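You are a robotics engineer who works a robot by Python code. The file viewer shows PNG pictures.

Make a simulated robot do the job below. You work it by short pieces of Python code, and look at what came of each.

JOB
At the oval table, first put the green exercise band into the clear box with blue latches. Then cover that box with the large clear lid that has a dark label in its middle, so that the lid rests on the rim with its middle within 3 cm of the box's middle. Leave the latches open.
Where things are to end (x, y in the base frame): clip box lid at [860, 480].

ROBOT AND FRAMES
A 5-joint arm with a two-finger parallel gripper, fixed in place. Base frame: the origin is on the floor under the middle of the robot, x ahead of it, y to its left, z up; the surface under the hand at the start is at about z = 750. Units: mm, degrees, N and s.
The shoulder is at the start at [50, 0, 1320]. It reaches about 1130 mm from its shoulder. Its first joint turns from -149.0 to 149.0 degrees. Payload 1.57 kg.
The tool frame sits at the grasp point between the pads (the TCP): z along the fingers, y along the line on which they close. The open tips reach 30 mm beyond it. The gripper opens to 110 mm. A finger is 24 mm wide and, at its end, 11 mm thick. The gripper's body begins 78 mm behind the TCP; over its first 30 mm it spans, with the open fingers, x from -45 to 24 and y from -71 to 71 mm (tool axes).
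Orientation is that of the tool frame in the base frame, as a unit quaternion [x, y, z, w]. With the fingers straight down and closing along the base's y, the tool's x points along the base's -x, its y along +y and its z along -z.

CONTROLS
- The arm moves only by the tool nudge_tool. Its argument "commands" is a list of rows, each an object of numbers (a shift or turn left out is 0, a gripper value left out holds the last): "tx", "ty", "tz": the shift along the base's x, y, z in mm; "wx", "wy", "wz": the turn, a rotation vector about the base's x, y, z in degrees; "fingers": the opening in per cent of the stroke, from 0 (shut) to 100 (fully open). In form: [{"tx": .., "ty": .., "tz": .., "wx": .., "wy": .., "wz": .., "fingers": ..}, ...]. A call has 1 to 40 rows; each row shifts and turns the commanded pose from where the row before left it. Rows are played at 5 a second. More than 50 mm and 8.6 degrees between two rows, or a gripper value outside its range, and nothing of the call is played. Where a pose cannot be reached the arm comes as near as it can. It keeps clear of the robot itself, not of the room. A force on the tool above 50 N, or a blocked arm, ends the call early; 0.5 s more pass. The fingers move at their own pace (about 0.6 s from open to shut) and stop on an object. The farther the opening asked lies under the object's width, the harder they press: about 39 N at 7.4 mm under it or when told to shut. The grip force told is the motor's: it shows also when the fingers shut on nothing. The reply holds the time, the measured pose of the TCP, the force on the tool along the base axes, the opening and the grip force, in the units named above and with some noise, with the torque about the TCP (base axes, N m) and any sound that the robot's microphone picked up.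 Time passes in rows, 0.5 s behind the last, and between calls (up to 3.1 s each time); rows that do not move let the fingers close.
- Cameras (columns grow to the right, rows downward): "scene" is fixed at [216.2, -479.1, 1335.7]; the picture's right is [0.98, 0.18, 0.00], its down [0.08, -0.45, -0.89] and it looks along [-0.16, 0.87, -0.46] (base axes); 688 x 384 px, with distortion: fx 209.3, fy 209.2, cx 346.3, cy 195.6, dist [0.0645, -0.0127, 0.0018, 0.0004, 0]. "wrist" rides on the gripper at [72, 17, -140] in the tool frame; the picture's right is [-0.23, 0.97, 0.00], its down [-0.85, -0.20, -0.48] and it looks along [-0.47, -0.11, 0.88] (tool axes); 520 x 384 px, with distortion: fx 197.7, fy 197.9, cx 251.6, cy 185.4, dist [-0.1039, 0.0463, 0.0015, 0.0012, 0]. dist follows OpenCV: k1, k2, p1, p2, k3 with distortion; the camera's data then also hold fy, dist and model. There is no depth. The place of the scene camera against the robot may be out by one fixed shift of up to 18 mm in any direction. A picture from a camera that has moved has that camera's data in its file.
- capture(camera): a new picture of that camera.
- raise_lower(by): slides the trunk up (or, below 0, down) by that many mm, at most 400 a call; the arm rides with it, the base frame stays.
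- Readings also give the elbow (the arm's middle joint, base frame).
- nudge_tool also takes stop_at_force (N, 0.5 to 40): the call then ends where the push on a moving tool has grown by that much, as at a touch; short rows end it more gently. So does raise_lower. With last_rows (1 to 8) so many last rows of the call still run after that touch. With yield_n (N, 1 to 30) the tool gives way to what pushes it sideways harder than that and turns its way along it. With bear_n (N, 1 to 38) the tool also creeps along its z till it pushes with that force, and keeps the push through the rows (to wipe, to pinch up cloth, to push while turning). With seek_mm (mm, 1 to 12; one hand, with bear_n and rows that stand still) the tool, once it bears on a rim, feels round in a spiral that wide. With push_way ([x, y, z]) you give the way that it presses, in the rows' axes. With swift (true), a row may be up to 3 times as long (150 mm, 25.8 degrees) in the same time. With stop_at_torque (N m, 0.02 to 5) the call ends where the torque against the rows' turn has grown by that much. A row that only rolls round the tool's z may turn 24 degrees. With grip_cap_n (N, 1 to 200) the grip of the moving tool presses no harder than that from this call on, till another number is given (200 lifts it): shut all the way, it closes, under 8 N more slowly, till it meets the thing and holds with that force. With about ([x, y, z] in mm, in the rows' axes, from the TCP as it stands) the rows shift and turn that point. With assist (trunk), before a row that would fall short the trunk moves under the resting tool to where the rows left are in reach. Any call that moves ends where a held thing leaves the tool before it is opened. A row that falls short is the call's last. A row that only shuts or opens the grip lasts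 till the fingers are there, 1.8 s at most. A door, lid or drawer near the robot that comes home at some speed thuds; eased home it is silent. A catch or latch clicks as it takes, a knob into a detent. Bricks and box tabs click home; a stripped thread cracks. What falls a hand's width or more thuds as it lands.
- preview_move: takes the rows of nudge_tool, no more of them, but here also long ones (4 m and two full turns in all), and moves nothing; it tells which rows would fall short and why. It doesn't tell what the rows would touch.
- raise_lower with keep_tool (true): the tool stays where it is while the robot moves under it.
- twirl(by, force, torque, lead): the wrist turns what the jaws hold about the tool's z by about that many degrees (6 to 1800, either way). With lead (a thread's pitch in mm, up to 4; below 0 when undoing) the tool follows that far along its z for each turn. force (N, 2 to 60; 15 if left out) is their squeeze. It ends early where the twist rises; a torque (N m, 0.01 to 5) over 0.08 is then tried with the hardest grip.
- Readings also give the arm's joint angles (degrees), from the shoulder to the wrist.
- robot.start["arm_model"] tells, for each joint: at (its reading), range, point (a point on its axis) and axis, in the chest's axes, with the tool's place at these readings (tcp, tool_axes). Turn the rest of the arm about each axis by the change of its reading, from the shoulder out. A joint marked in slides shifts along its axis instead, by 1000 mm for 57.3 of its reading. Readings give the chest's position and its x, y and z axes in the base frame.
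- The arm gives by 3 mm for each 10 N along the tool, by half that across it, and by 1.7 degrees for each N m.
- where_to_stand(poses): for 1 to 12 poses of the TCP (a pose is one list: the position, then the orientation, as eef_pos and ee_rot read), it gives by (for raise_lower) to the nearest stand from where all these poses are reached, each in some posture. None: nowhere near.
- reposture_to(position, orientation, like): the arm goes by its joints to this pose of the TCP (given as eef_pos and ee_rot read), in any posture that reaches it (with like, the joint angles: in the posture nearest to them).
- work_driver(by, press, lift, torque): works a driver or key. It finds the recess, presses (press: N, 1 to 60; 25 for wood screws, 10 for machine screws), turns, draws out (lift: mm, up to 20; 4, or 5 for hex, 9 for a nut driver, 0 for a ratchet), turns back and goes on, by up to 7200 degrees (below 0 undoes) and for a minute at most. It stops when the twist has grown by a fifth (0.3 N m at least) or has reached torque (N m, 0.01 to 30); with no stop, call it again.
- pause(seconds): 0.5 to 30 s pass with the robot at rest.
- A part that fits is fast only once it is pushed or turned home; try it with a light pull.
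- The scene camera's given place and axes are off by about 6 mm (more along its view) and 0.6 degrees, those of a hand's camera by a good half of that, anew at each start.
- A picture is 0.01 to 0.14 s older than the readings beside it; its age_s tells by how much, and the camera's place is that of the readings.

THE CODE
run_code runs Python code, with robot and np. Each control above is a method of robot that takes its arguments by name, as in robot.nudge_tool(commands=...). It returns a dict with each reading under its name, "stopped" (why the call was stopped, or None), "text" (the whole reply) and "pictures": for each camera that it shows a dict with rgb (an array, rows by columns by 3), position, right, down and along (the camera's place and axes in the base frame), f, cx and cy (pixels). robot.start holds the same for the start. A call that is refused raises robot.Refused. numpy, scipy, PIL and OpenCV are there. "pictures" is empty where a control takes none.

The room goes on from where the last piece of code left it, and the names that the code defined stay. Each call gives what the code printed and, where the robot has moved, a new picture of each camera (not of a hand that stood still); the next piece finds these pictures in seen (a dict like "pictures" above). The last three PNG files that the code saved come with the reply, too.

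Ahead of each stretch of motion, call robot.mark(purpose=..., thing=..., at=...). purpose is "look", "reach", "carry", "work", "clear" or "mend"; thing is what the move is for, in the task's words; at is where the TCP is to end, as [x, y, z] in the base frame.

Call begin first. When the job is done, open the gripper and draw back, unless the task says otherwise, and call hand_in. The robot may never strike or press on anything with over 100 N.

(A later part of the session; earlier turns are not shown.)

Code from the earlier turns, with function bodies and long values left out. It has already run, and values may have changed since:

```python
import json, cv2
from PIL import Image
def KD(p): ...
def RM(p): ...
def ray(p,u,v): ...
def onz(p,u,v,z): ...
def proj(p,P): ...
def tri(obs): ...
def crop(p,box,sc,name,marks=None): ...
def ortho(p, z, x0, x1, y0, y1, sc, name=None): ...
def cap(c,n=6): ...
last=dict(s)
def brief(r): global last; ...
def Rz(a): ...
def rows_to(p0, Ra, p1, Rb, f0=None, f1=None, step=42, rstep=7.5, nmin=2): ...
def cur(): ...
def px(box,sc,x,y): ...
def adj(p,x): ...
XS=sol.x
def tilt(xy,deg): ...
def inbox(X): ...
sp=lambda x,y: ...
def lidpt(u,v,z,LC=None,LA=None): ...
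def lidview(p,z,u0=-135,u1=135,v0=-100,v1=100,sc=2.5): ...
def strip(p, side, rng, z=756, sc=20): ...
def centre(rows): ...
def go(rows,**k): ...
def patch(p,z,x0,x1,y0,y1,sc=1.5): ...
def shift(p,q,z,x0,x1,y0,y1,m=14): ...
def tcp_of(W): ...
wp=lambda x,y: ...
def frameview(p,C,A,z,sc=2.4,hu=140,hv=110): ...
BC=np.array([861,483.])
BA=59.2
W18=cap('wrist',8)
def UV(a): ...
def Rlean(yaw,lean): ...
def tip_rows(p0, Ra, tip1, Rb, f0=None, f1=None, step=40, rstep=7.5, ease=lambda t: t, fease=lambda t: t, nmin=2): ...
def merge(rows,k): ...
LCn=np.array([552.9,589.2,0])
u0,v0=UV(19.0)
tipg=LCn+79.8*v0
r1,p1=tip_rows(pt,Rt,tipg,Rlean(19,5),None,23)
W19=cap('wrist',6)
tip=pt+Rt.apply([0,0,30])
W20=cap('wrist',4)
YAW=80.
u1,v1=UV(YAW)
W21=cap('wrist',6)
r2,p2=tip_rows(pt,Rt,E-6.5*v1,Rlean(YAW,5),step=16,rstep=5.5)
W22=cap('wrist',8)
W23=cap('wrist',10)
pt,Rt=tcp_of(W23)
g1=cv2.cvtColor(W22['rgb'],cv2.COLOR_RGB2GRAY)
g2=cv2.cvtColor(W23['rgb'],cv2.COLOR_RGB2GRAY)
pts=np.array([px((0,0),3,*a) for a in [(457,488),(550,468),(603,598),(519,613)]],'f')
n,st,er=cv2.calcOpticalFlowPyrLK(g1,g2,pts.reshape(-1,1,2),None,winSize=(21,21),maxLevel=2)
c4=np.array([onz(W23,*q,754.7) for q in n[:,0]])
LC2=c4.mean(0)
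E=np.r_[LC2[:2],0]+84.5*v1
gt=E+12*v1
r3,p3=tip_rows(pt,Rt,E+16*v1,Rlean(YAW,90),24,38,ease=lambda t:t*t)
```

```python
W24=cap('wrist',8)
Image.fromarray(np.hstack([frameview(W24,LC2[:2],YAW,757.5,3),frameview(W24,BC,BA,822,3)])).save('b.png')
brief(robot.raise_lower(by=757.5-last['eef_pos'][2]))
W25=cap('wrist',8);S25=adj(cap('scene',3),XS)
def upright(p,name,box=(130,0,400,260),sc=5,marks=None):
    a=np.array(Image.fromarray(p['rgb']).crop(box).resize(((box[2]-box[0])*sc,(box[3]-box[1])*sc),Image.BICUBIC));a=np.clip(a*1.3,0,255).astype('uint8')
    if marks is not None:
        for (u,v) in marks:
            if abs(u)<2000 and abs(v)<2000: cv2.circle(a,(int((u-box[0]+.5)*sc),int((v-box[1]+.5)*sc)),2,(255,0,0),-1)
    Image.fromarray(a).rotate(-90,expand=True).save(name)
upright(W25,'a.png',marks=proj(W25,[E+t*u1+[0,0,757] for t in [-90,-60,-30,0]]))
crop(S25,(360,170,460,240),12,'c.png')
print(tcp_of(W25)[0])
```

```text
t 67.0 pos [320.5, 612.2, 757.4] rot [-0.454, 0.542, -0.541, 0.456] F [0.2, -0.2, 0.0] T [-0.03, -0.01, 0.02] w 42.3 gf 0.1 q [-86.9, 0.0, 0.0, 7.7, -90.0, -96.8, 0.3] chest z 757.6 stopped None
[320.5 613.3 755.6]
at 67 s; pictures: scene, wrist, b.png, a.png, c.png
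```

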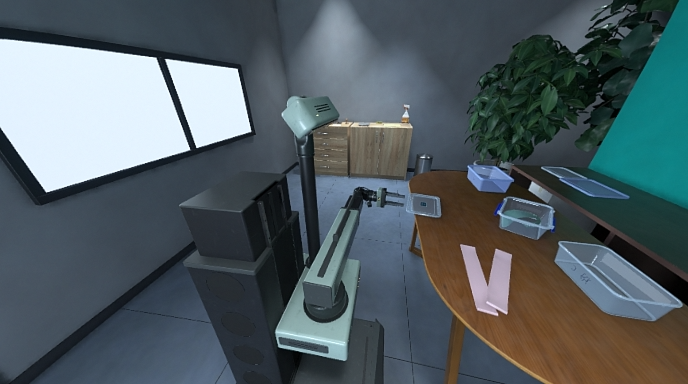

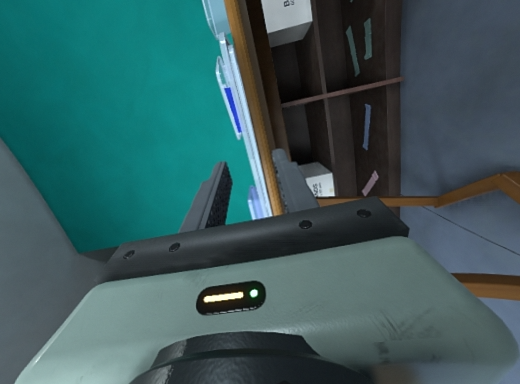

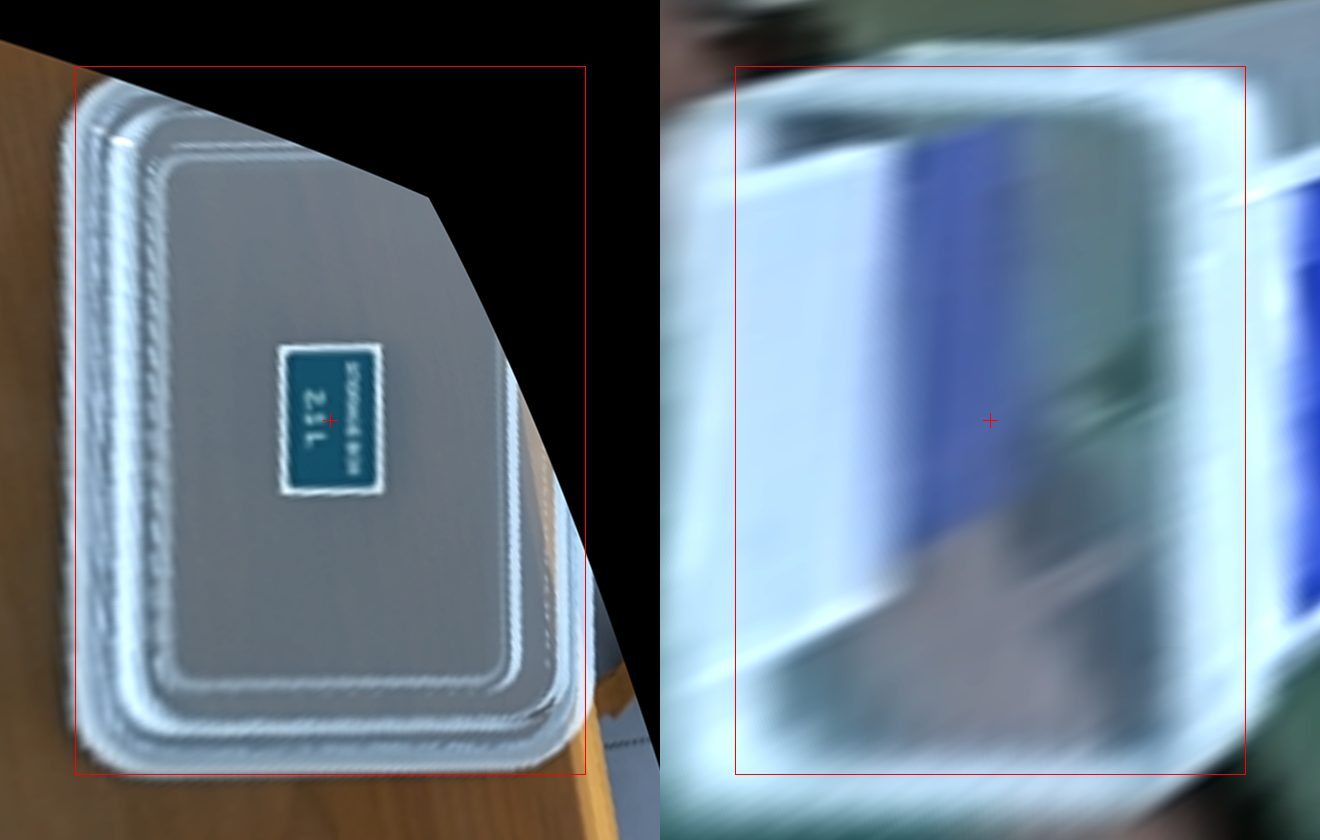

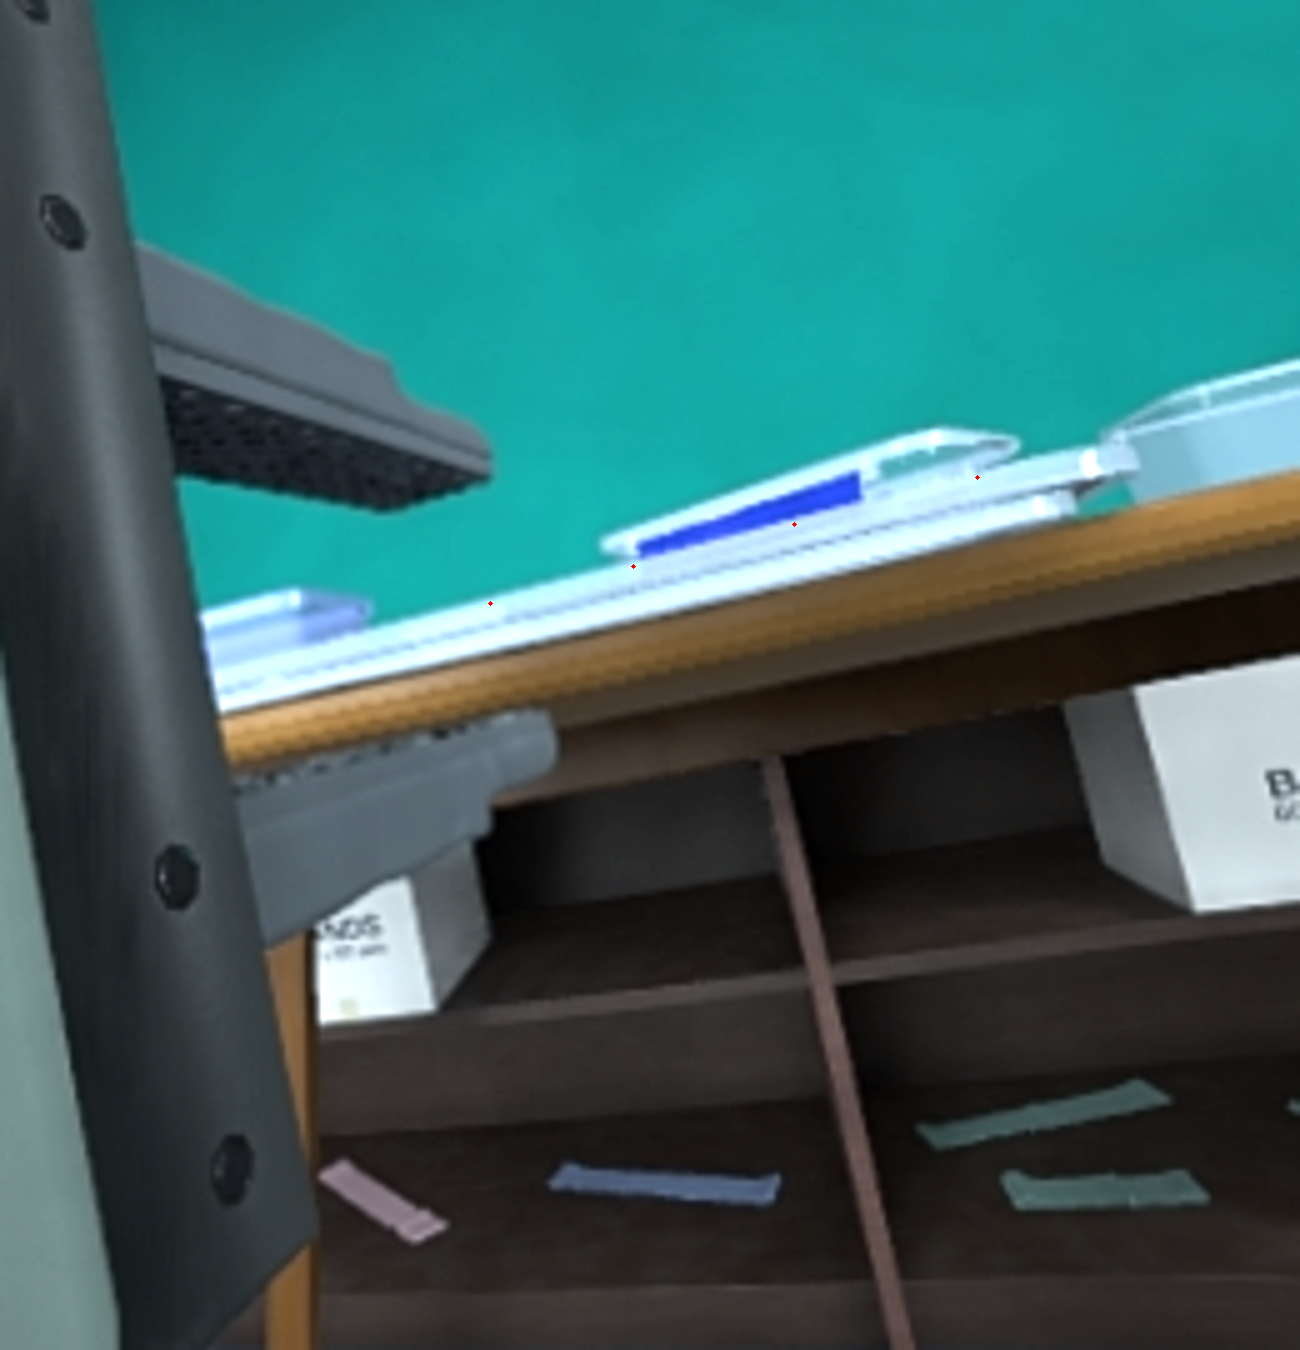

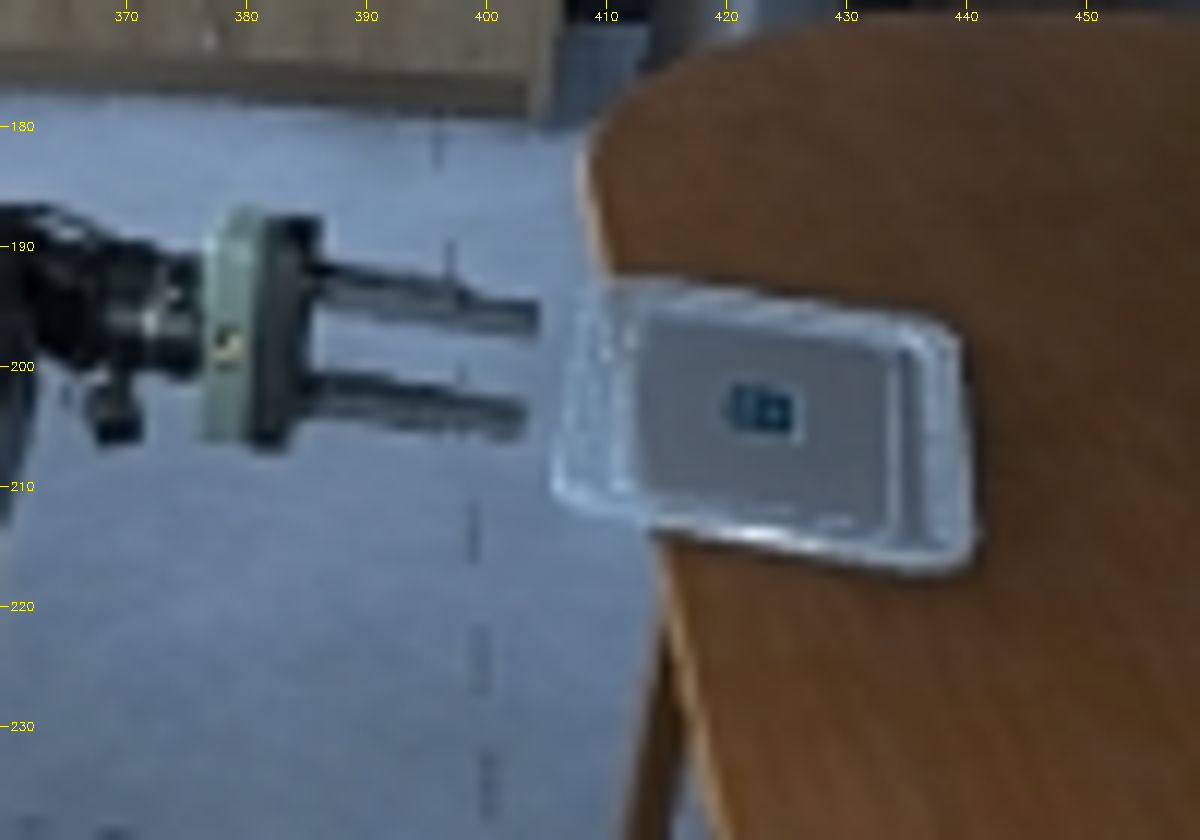

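```python
d=-36*v1+1.0*u1
robot.mark(purpose='reach',thing='large clear lid with a dark label',at=[356,607,757])
rows=[dict(tx=float(d[0]*k),ty=float(d[1]*k),fingers=f) for k,f in zip([.22,.33,.28,.17],[34,30,26,26])]
go(rows)
W26=cap('wrist',4)
brief(robot.nudge_tool(commands=[dict(fingers=0)],grip_cap_n=200))
W27=cap('wrist',8);S27=adj(cap('scene',3),XS)
upright(W26,'a.png',sc=4);upright(W27,'b.png',sc=4);crop(S27,(360,170,460,240),12,'c.png')
print(tcp_of(W27)[0])
```

```text
window -3.0 3.0
t 68.2 pos [356.2, 606.7, 756.5] rot [-0.454, 0.543, -0.54, 0.455] F [0.9, 0.5, 0.2] T [0.01, 0.01, 0.01] w 29.0 gf 0.1 q [-83.7, 0.0, 0.0, 7.5, -89.9, -93.7, 0.2] chest z 757.9 stopped None
   ["joints allow a turn about the tool's z of: [170.0, -170.0]"]
t 69.0 pos [356.2, 606.9, 756.3] rot [-0.454, 0.544, -0.54, 0.454] F [0.0, -0.2, -0.8] T [0.04, 0.05, 0.02] w 8.3 gf 38.5 q [-83.7, 0.0, 0.0, 7.5, -89.8, -93.7, 0.2] chest z 757.9 stopped None
   ['mean force: [-0.17, -0.3, 0.16]', "joints allow a turn about the tool's z of: [170.0, -170.0]"]
[355.8 606.8 756.2]
at 69 s; pictures: scene, wrist, a.png, b.png, c.png
```

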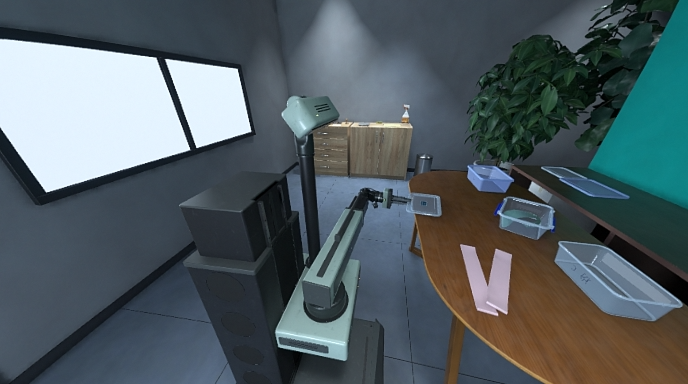

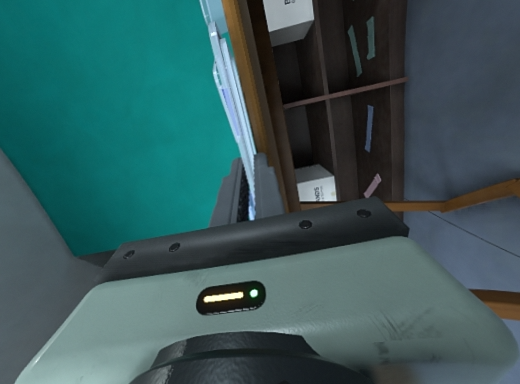

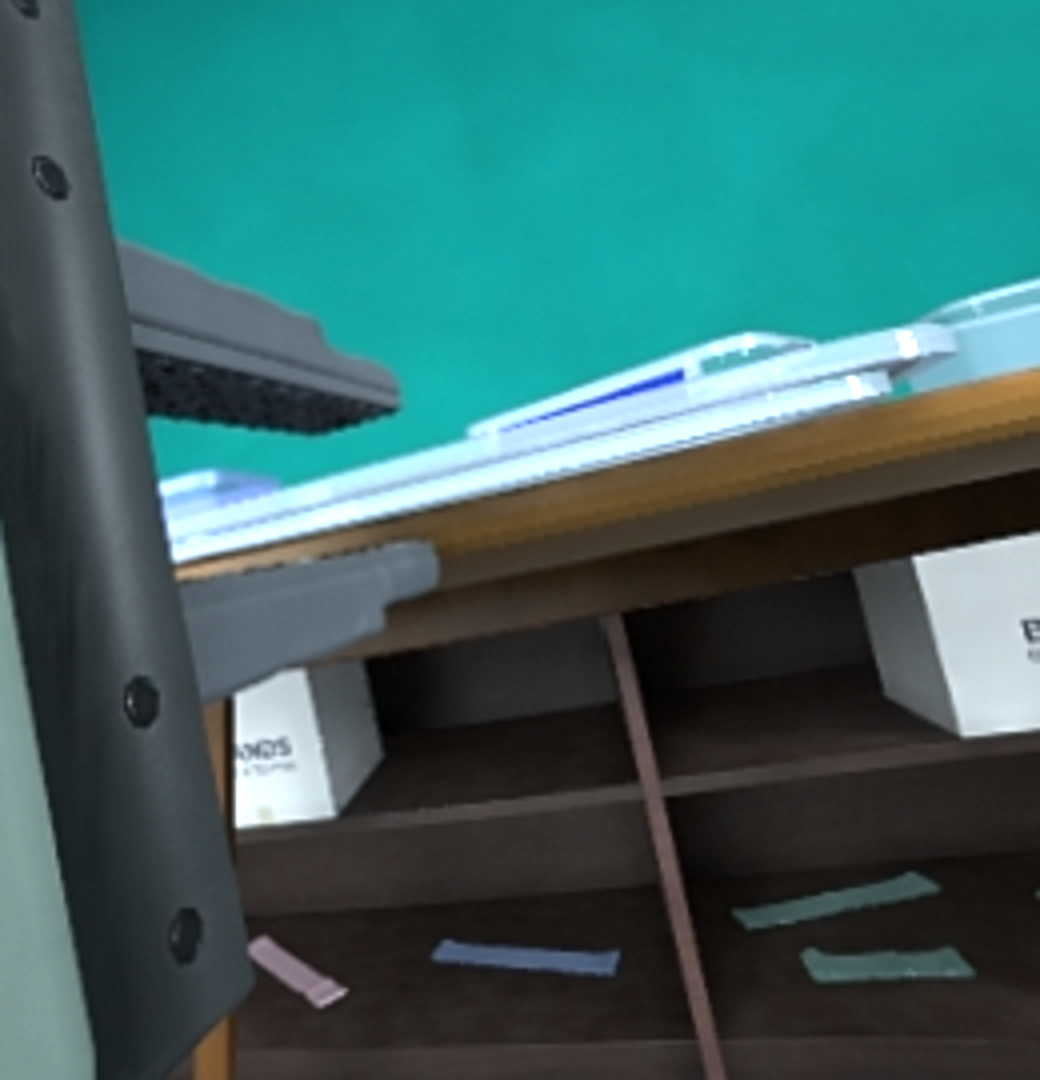

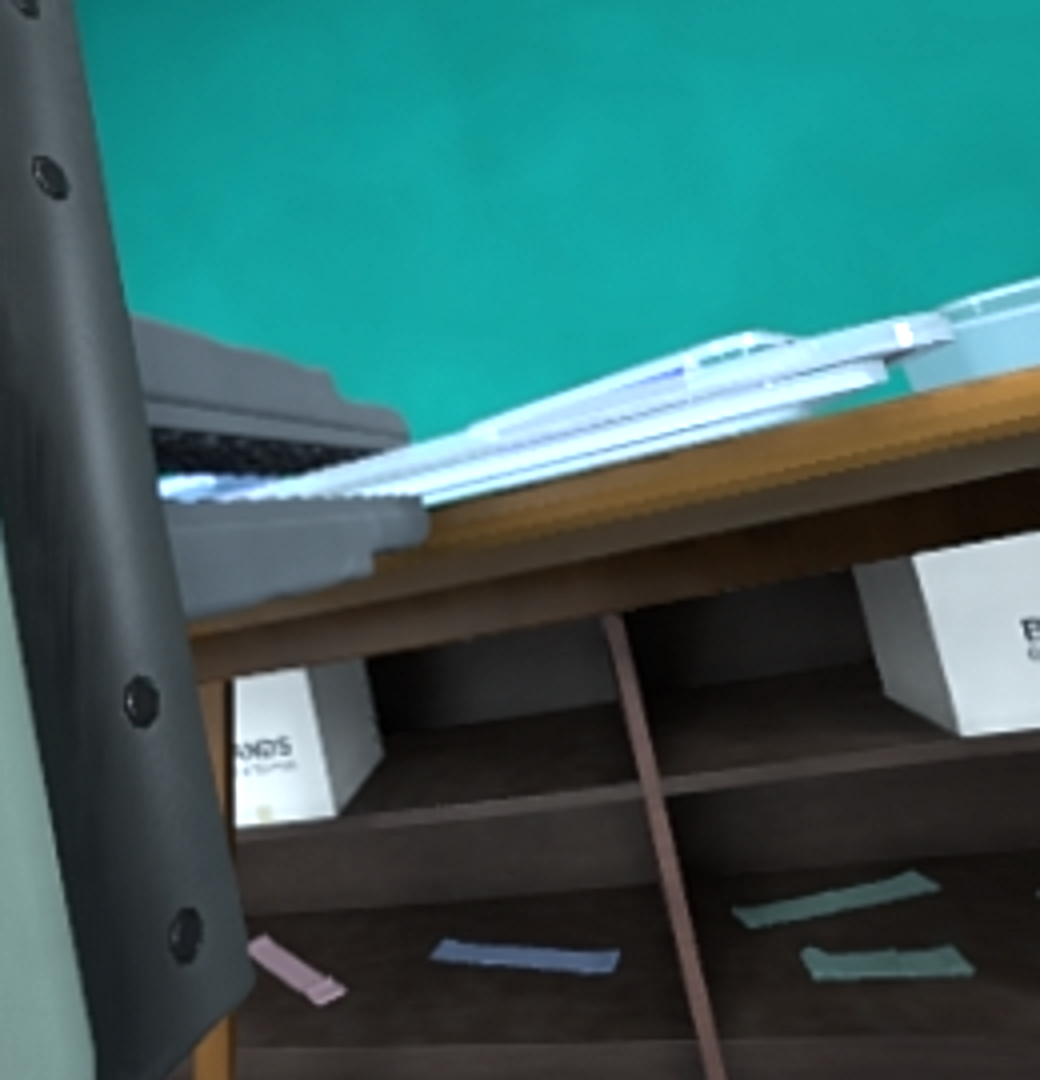

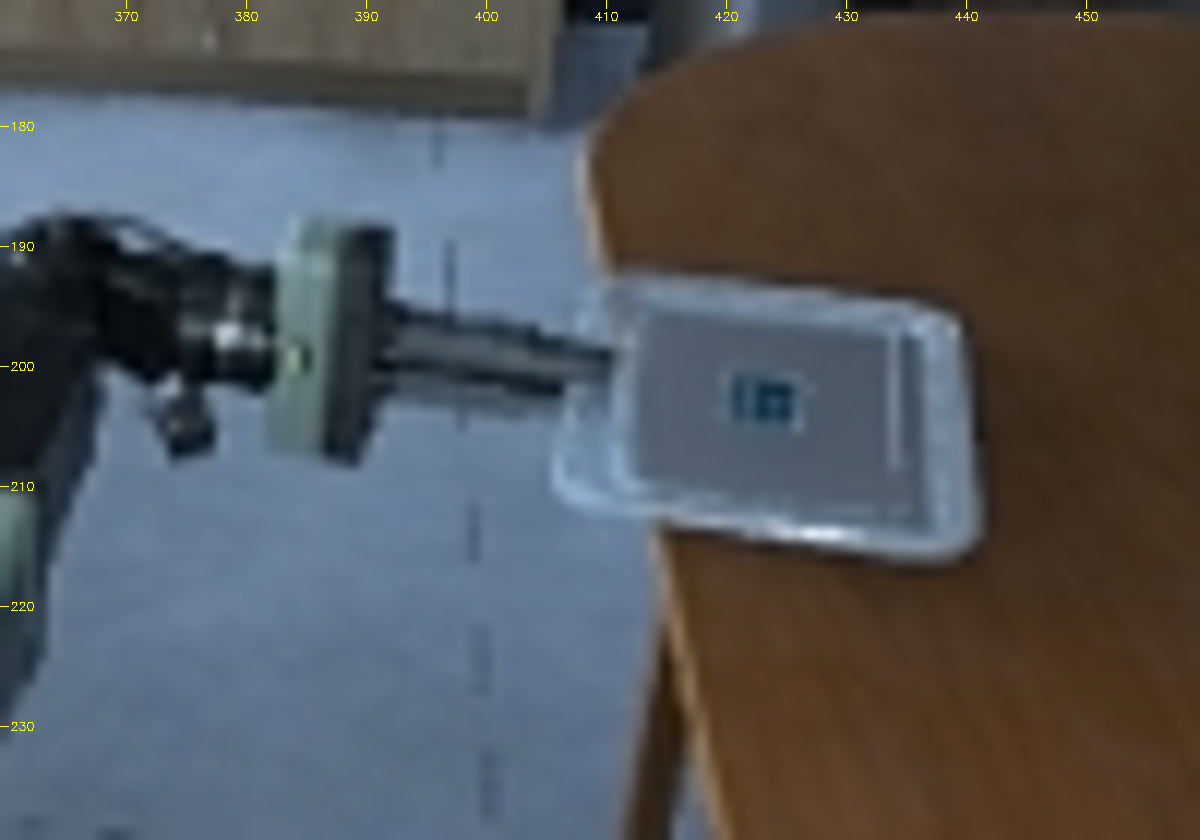

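```python
ub,vb=UV(BA);BCc=np.array([861.6,483.9,0])
pt,Rt=tcp_of(W27);lid_in_tool=Rt.inv().apply(LC2+[0,0,4]-pt);print(lid_in_tool,(Rt*Rlean(80,90).inv()).as_rotvec(degrees=True))
Rp=Rlean(BA-0.5,86)
tp=BCc+27*vb-Rp.apply(lid_in_tool);tipB=tp+30*Rp.apply([0,0,1]);print(tp,(tipB-BCc)@vb)
robot.mark(purpose='carry',thing='large clear lid with a dark label',at=[float(tp[0]),float(tp[1]),834])
brief(robot.raise_lower(by=122))
assert last['stopped'] is None and last['grip_width']>6
W28=cap('wrist',6);pt,Rt=tcp_of(W28)
r4,p4=tip_rows(pt,Rt,tipB,Rp,step=34);print(len(r4),p4)
go(r4)
W29=cap('wrist',8);S29=adj(cap('scene',6),XS)
pt,Rt=tcp_of(W29);lc=pt+Rt.apply(lid_in_tool);print(pt,'lid in box frame',(lc-BCc)@ub,(lc-BCc)@vb,lc[2])
upright(W29,'a.png');crop(S29,(450,170,570,250),12,'c.png')
```

```text
[-1.2 -2.9 96.7] [ 0.3  0.2 -0.2]
[755.2 546.9   3.9] 93.75886772292608
t 70.9 pos [356.1, 606.3, 878.6] rot [0.454, -0.541, 0.542, -0.455] F [0.3, 0.3, -1.6] T [0.03, 0.03, -0.01] w 8.2 gf 38.7 q [-83.7, 0.0, 0.0, 7.6, -90.1, -93.7, 0.1] chest z 878.4 stopped None
14 [755.2 546.9 860.7]
window -3.0 3.0
t 74.0 pos [755.0, 548.4, 860.9] rot [-0.361, 0.637, -0.594, 0.334] F [-0.6, -0.4, -0.6] T [0.04, 0.05, 0.02] w 8.2 gf 39.3 q [-53.1, 0.0, 0.0, 18.2, -85.9, -84.2, -0.5] chest z 878.4 stopped None
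   ["joints allow a turn about the tool's z of: [170.0, -170.0]"]
[755.3 546.4 859.7] lid in box frame -0.2643790971509326 26.65217571579943 855.6224537932868
at 74 s; pictures: scene, wrist, a.png, c.png
```

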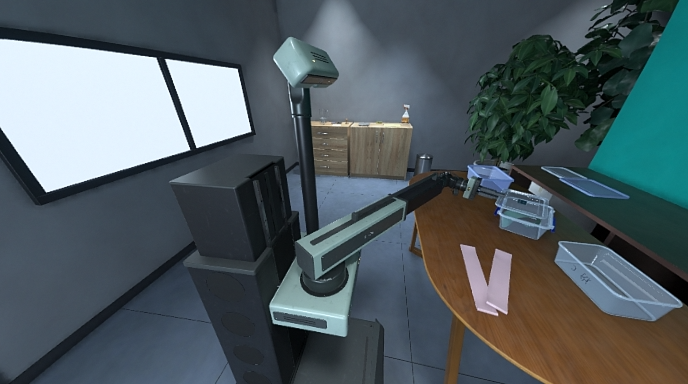

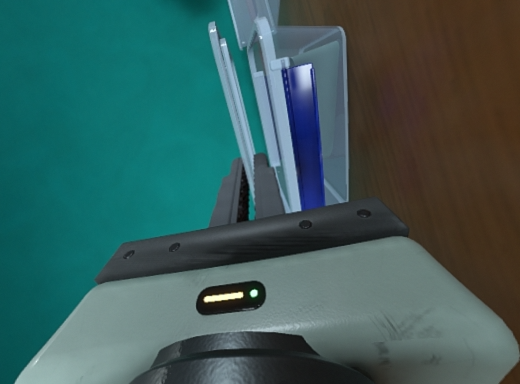

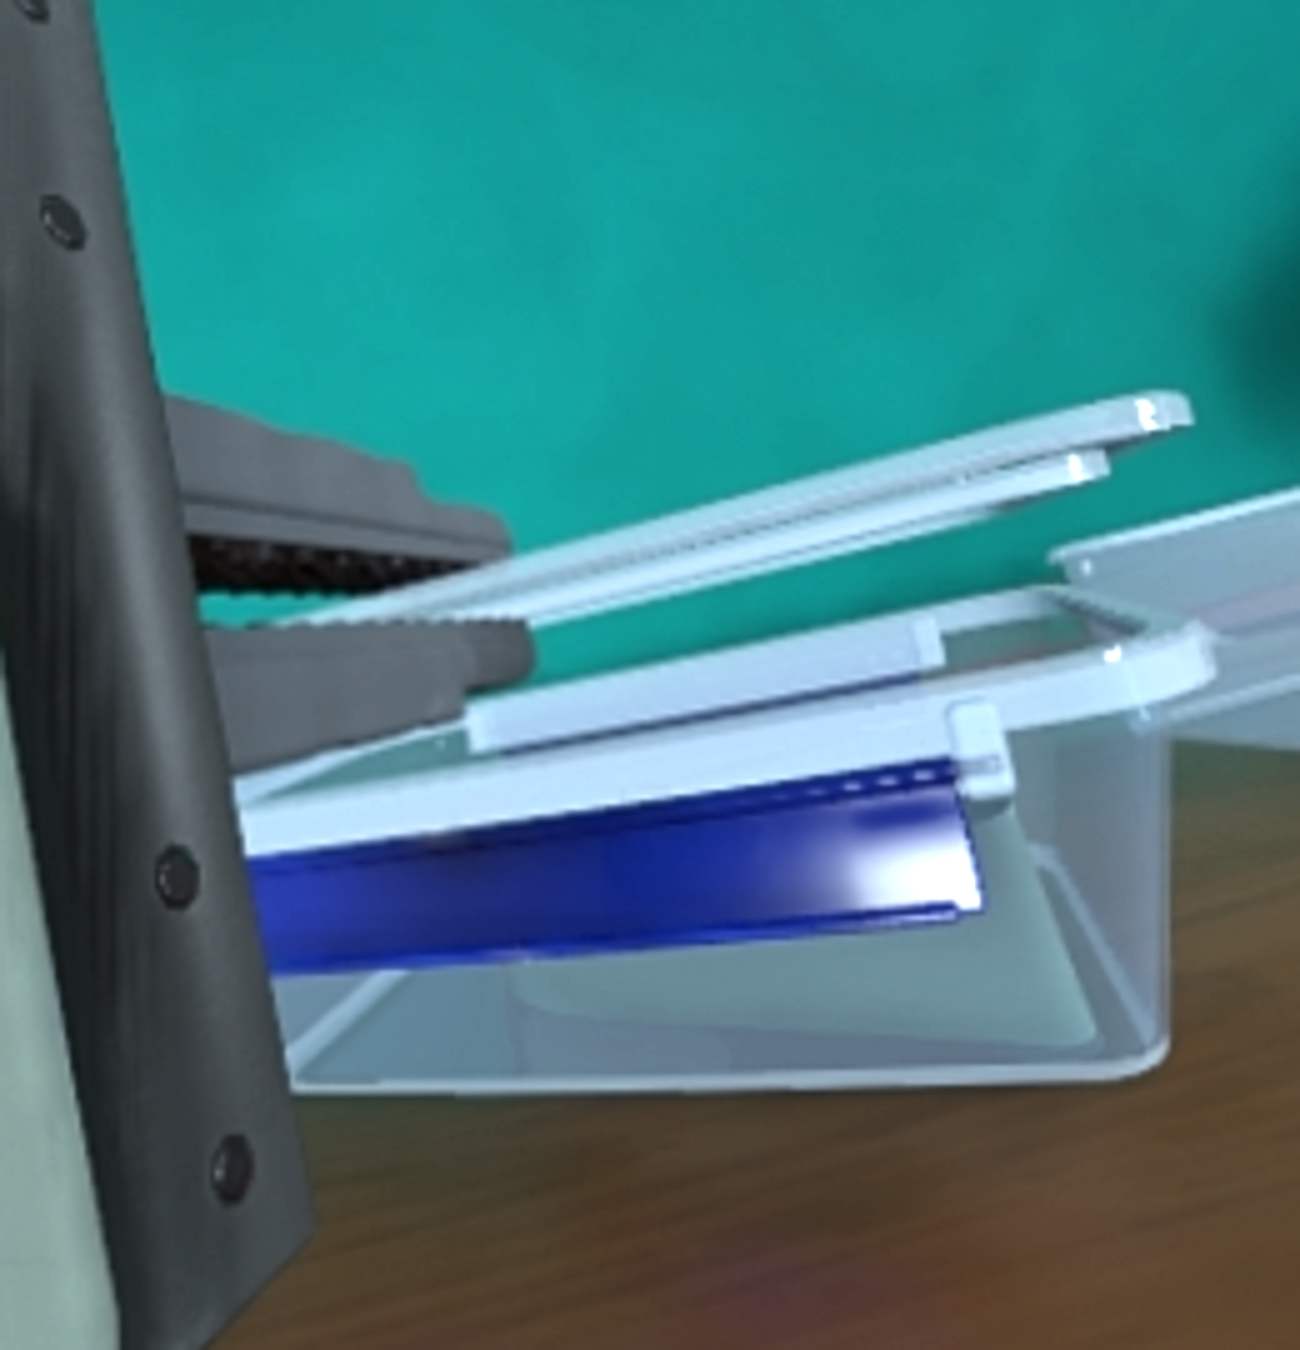

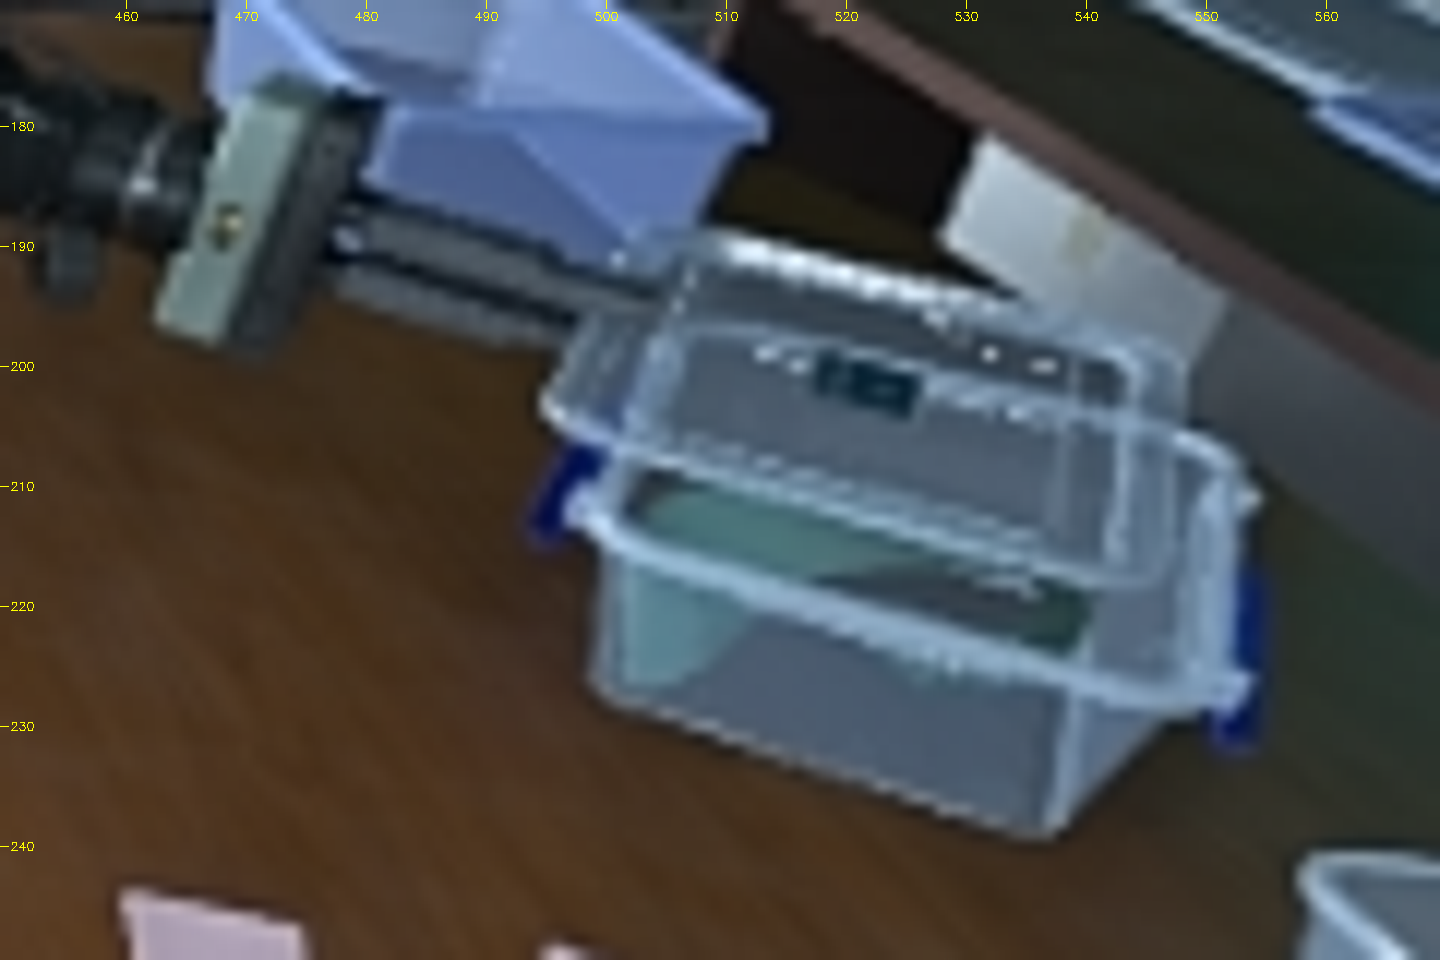

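```python
def up(x,y,box=(130,0,400,260),sc=5): return (box[0]+y/sc-.5, box[3]-x/sc-.5)
def onv(p,uv,v):
    o,d=ray(p,*uv);t=(v-(o-BCc)@vb)/(d@vb);X=o+t*d;return np.array([(X-BCc)@ub,v,X[2]])
print('lid end',onv(W29,up(1194,415),90),'plug end',onv(W29,up(1109,465),88),'box end',onv(W29,up(1214,665),63))
print('near rim top',onv(W29,up(700,718),78),onv(W29,up(400,779),78),'far rim top',onv(W29,up(800,640),-84))
print('lid top near',onv(W29,up(900,445),110),onv(W29,up(600,527),110),'plug bottom near',onv(W29,up(1080,481),98),'plug far',onv(W29,up(800,559),-46),onv(W29,up(600,610),-46))
print('lug top',onv(W29,up(975,703),85),'knuckle top',onv(W29,up(600,810),88),'finger tip bottom',onv(W29,up(520,678),96))
def rr(hu,hv,r,n=8):
    P=[]
    for k,(a,b) in enumerate([(1,1),(-1,1),(-1,-1),(1,-1)]):
        for t in np.linspace(0,np.pi/2,n): P.append([a*(hu-r)+r*np.cos(t+k*np.pi/2),b*(hv-r)+r*np.sin(t+k*np.pi/2)])
    return np.array(P)
o=rr(117.5,84.5,27)
mk=np.vstack([proj(S29,lidpt(o[:,0],o[:,1],821,BCc[:2],BA)),proj(S29,lidpt(o[:,0],o[:,1]+27,856.5+0.04*o[:,1],BCc[:2],BA))])
crop(S29,(480,180,570,250),14,'c.png',mk)
```

```text
lid end [-117.8   90.   859. ] plug end [-106.7   88.   854.9] box end [-118.6   63.   818.8]
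near rim top [-36.3  78.  827.7] [ 27.7  78.  826.1] far rim top [-43.6 -84.  825.1]
lid top near [-78.8 110.  864.4] [-34.5 110.  864.3] plug bottom near [-100.8   98.   853.6] plug far [-52.2 -46.  851.3] [  9.8 -46.  850.3]
lug top [-81.2  85.  823. ] knuckle top [-16.7  88.  815.7] finger tip bottom [-10.4  96.  842.9]
at 74 s; pictures: c.png
```

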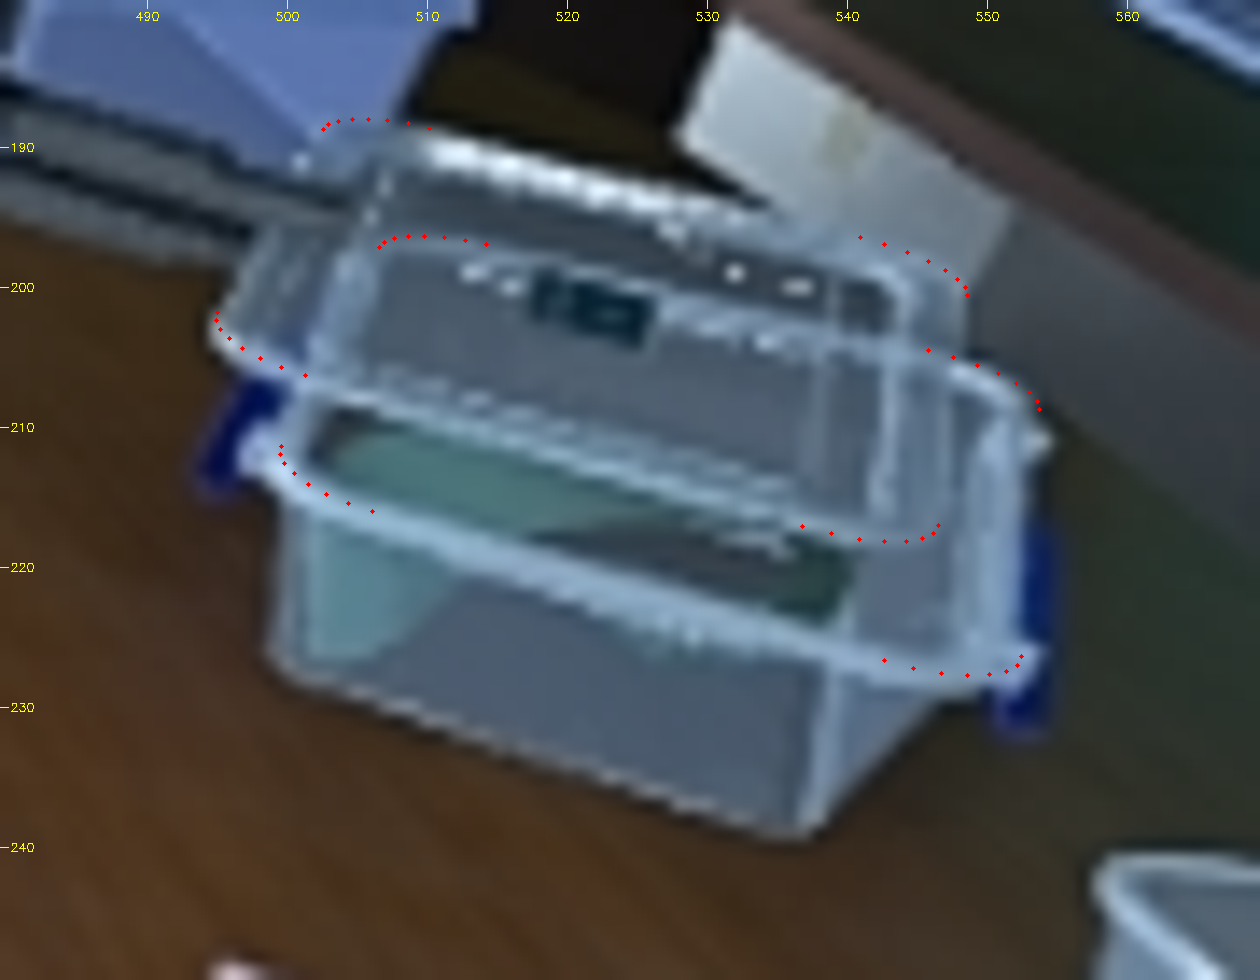

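```python
robot.mark(purpose='carry',thing='large clear lid with a dark label',at=[755,547,833])
brief(robot.raise_lower(by=-27.5,stop_at_force=2.5))
W30=cap('wrist',4)
upright(W30,'a.png');print(tcp_of(W30)[0])
if last['eef_pos'][2]<837:
    brief(robot.nudge_tool(commands=[dict(fingers=16)]))
    W31=cap('wrist',8);S31=adj(cap('scene',6),XS)
    upright(W31,'b.png')
    mk=np.vstack([proj(S31,lidpt(o[:,0],o[:,1]+27,828+0.035*o[:,1],BCc[:2],BA))])
    crop(S31,(480,180,570,250),14,'c.png',mk)
```

```text
t 76.1 pos [755.4, 545.0, 833.1] rot [-0.36, 0.637, -0.593, 0.336] F [1.0, 0.1, -0.3] T [0.0, 0.02, 0.05] w 8.2 gf 39.4 q [-53.1, 0.0, 0.0, 18.1, -86.0, -84.2, -0.5] chest z 851.9 stopped None
[754.8 546.9 833.1]
t 76.9 pos [755.4, 545.0, 832.8] rot [-0.36, 0.637, -0.593, 0.335] F [0.8, 1.3, -0.5] T [-0.03, 0.04, -0.02] w 18.1 gf 0.1 q [-53.1, 0.0, 0.0, 18.1, -85.9, -84.1, -0.5] chest z 852.0 stopped None
   ['mean force: [0.19, 0.23, 0.16]', "joints allow a turn about the tool's z of: [170.0, -170.0]"]
at 77 s; pictures: scene, wrist, a.png, b.png, c.png
```

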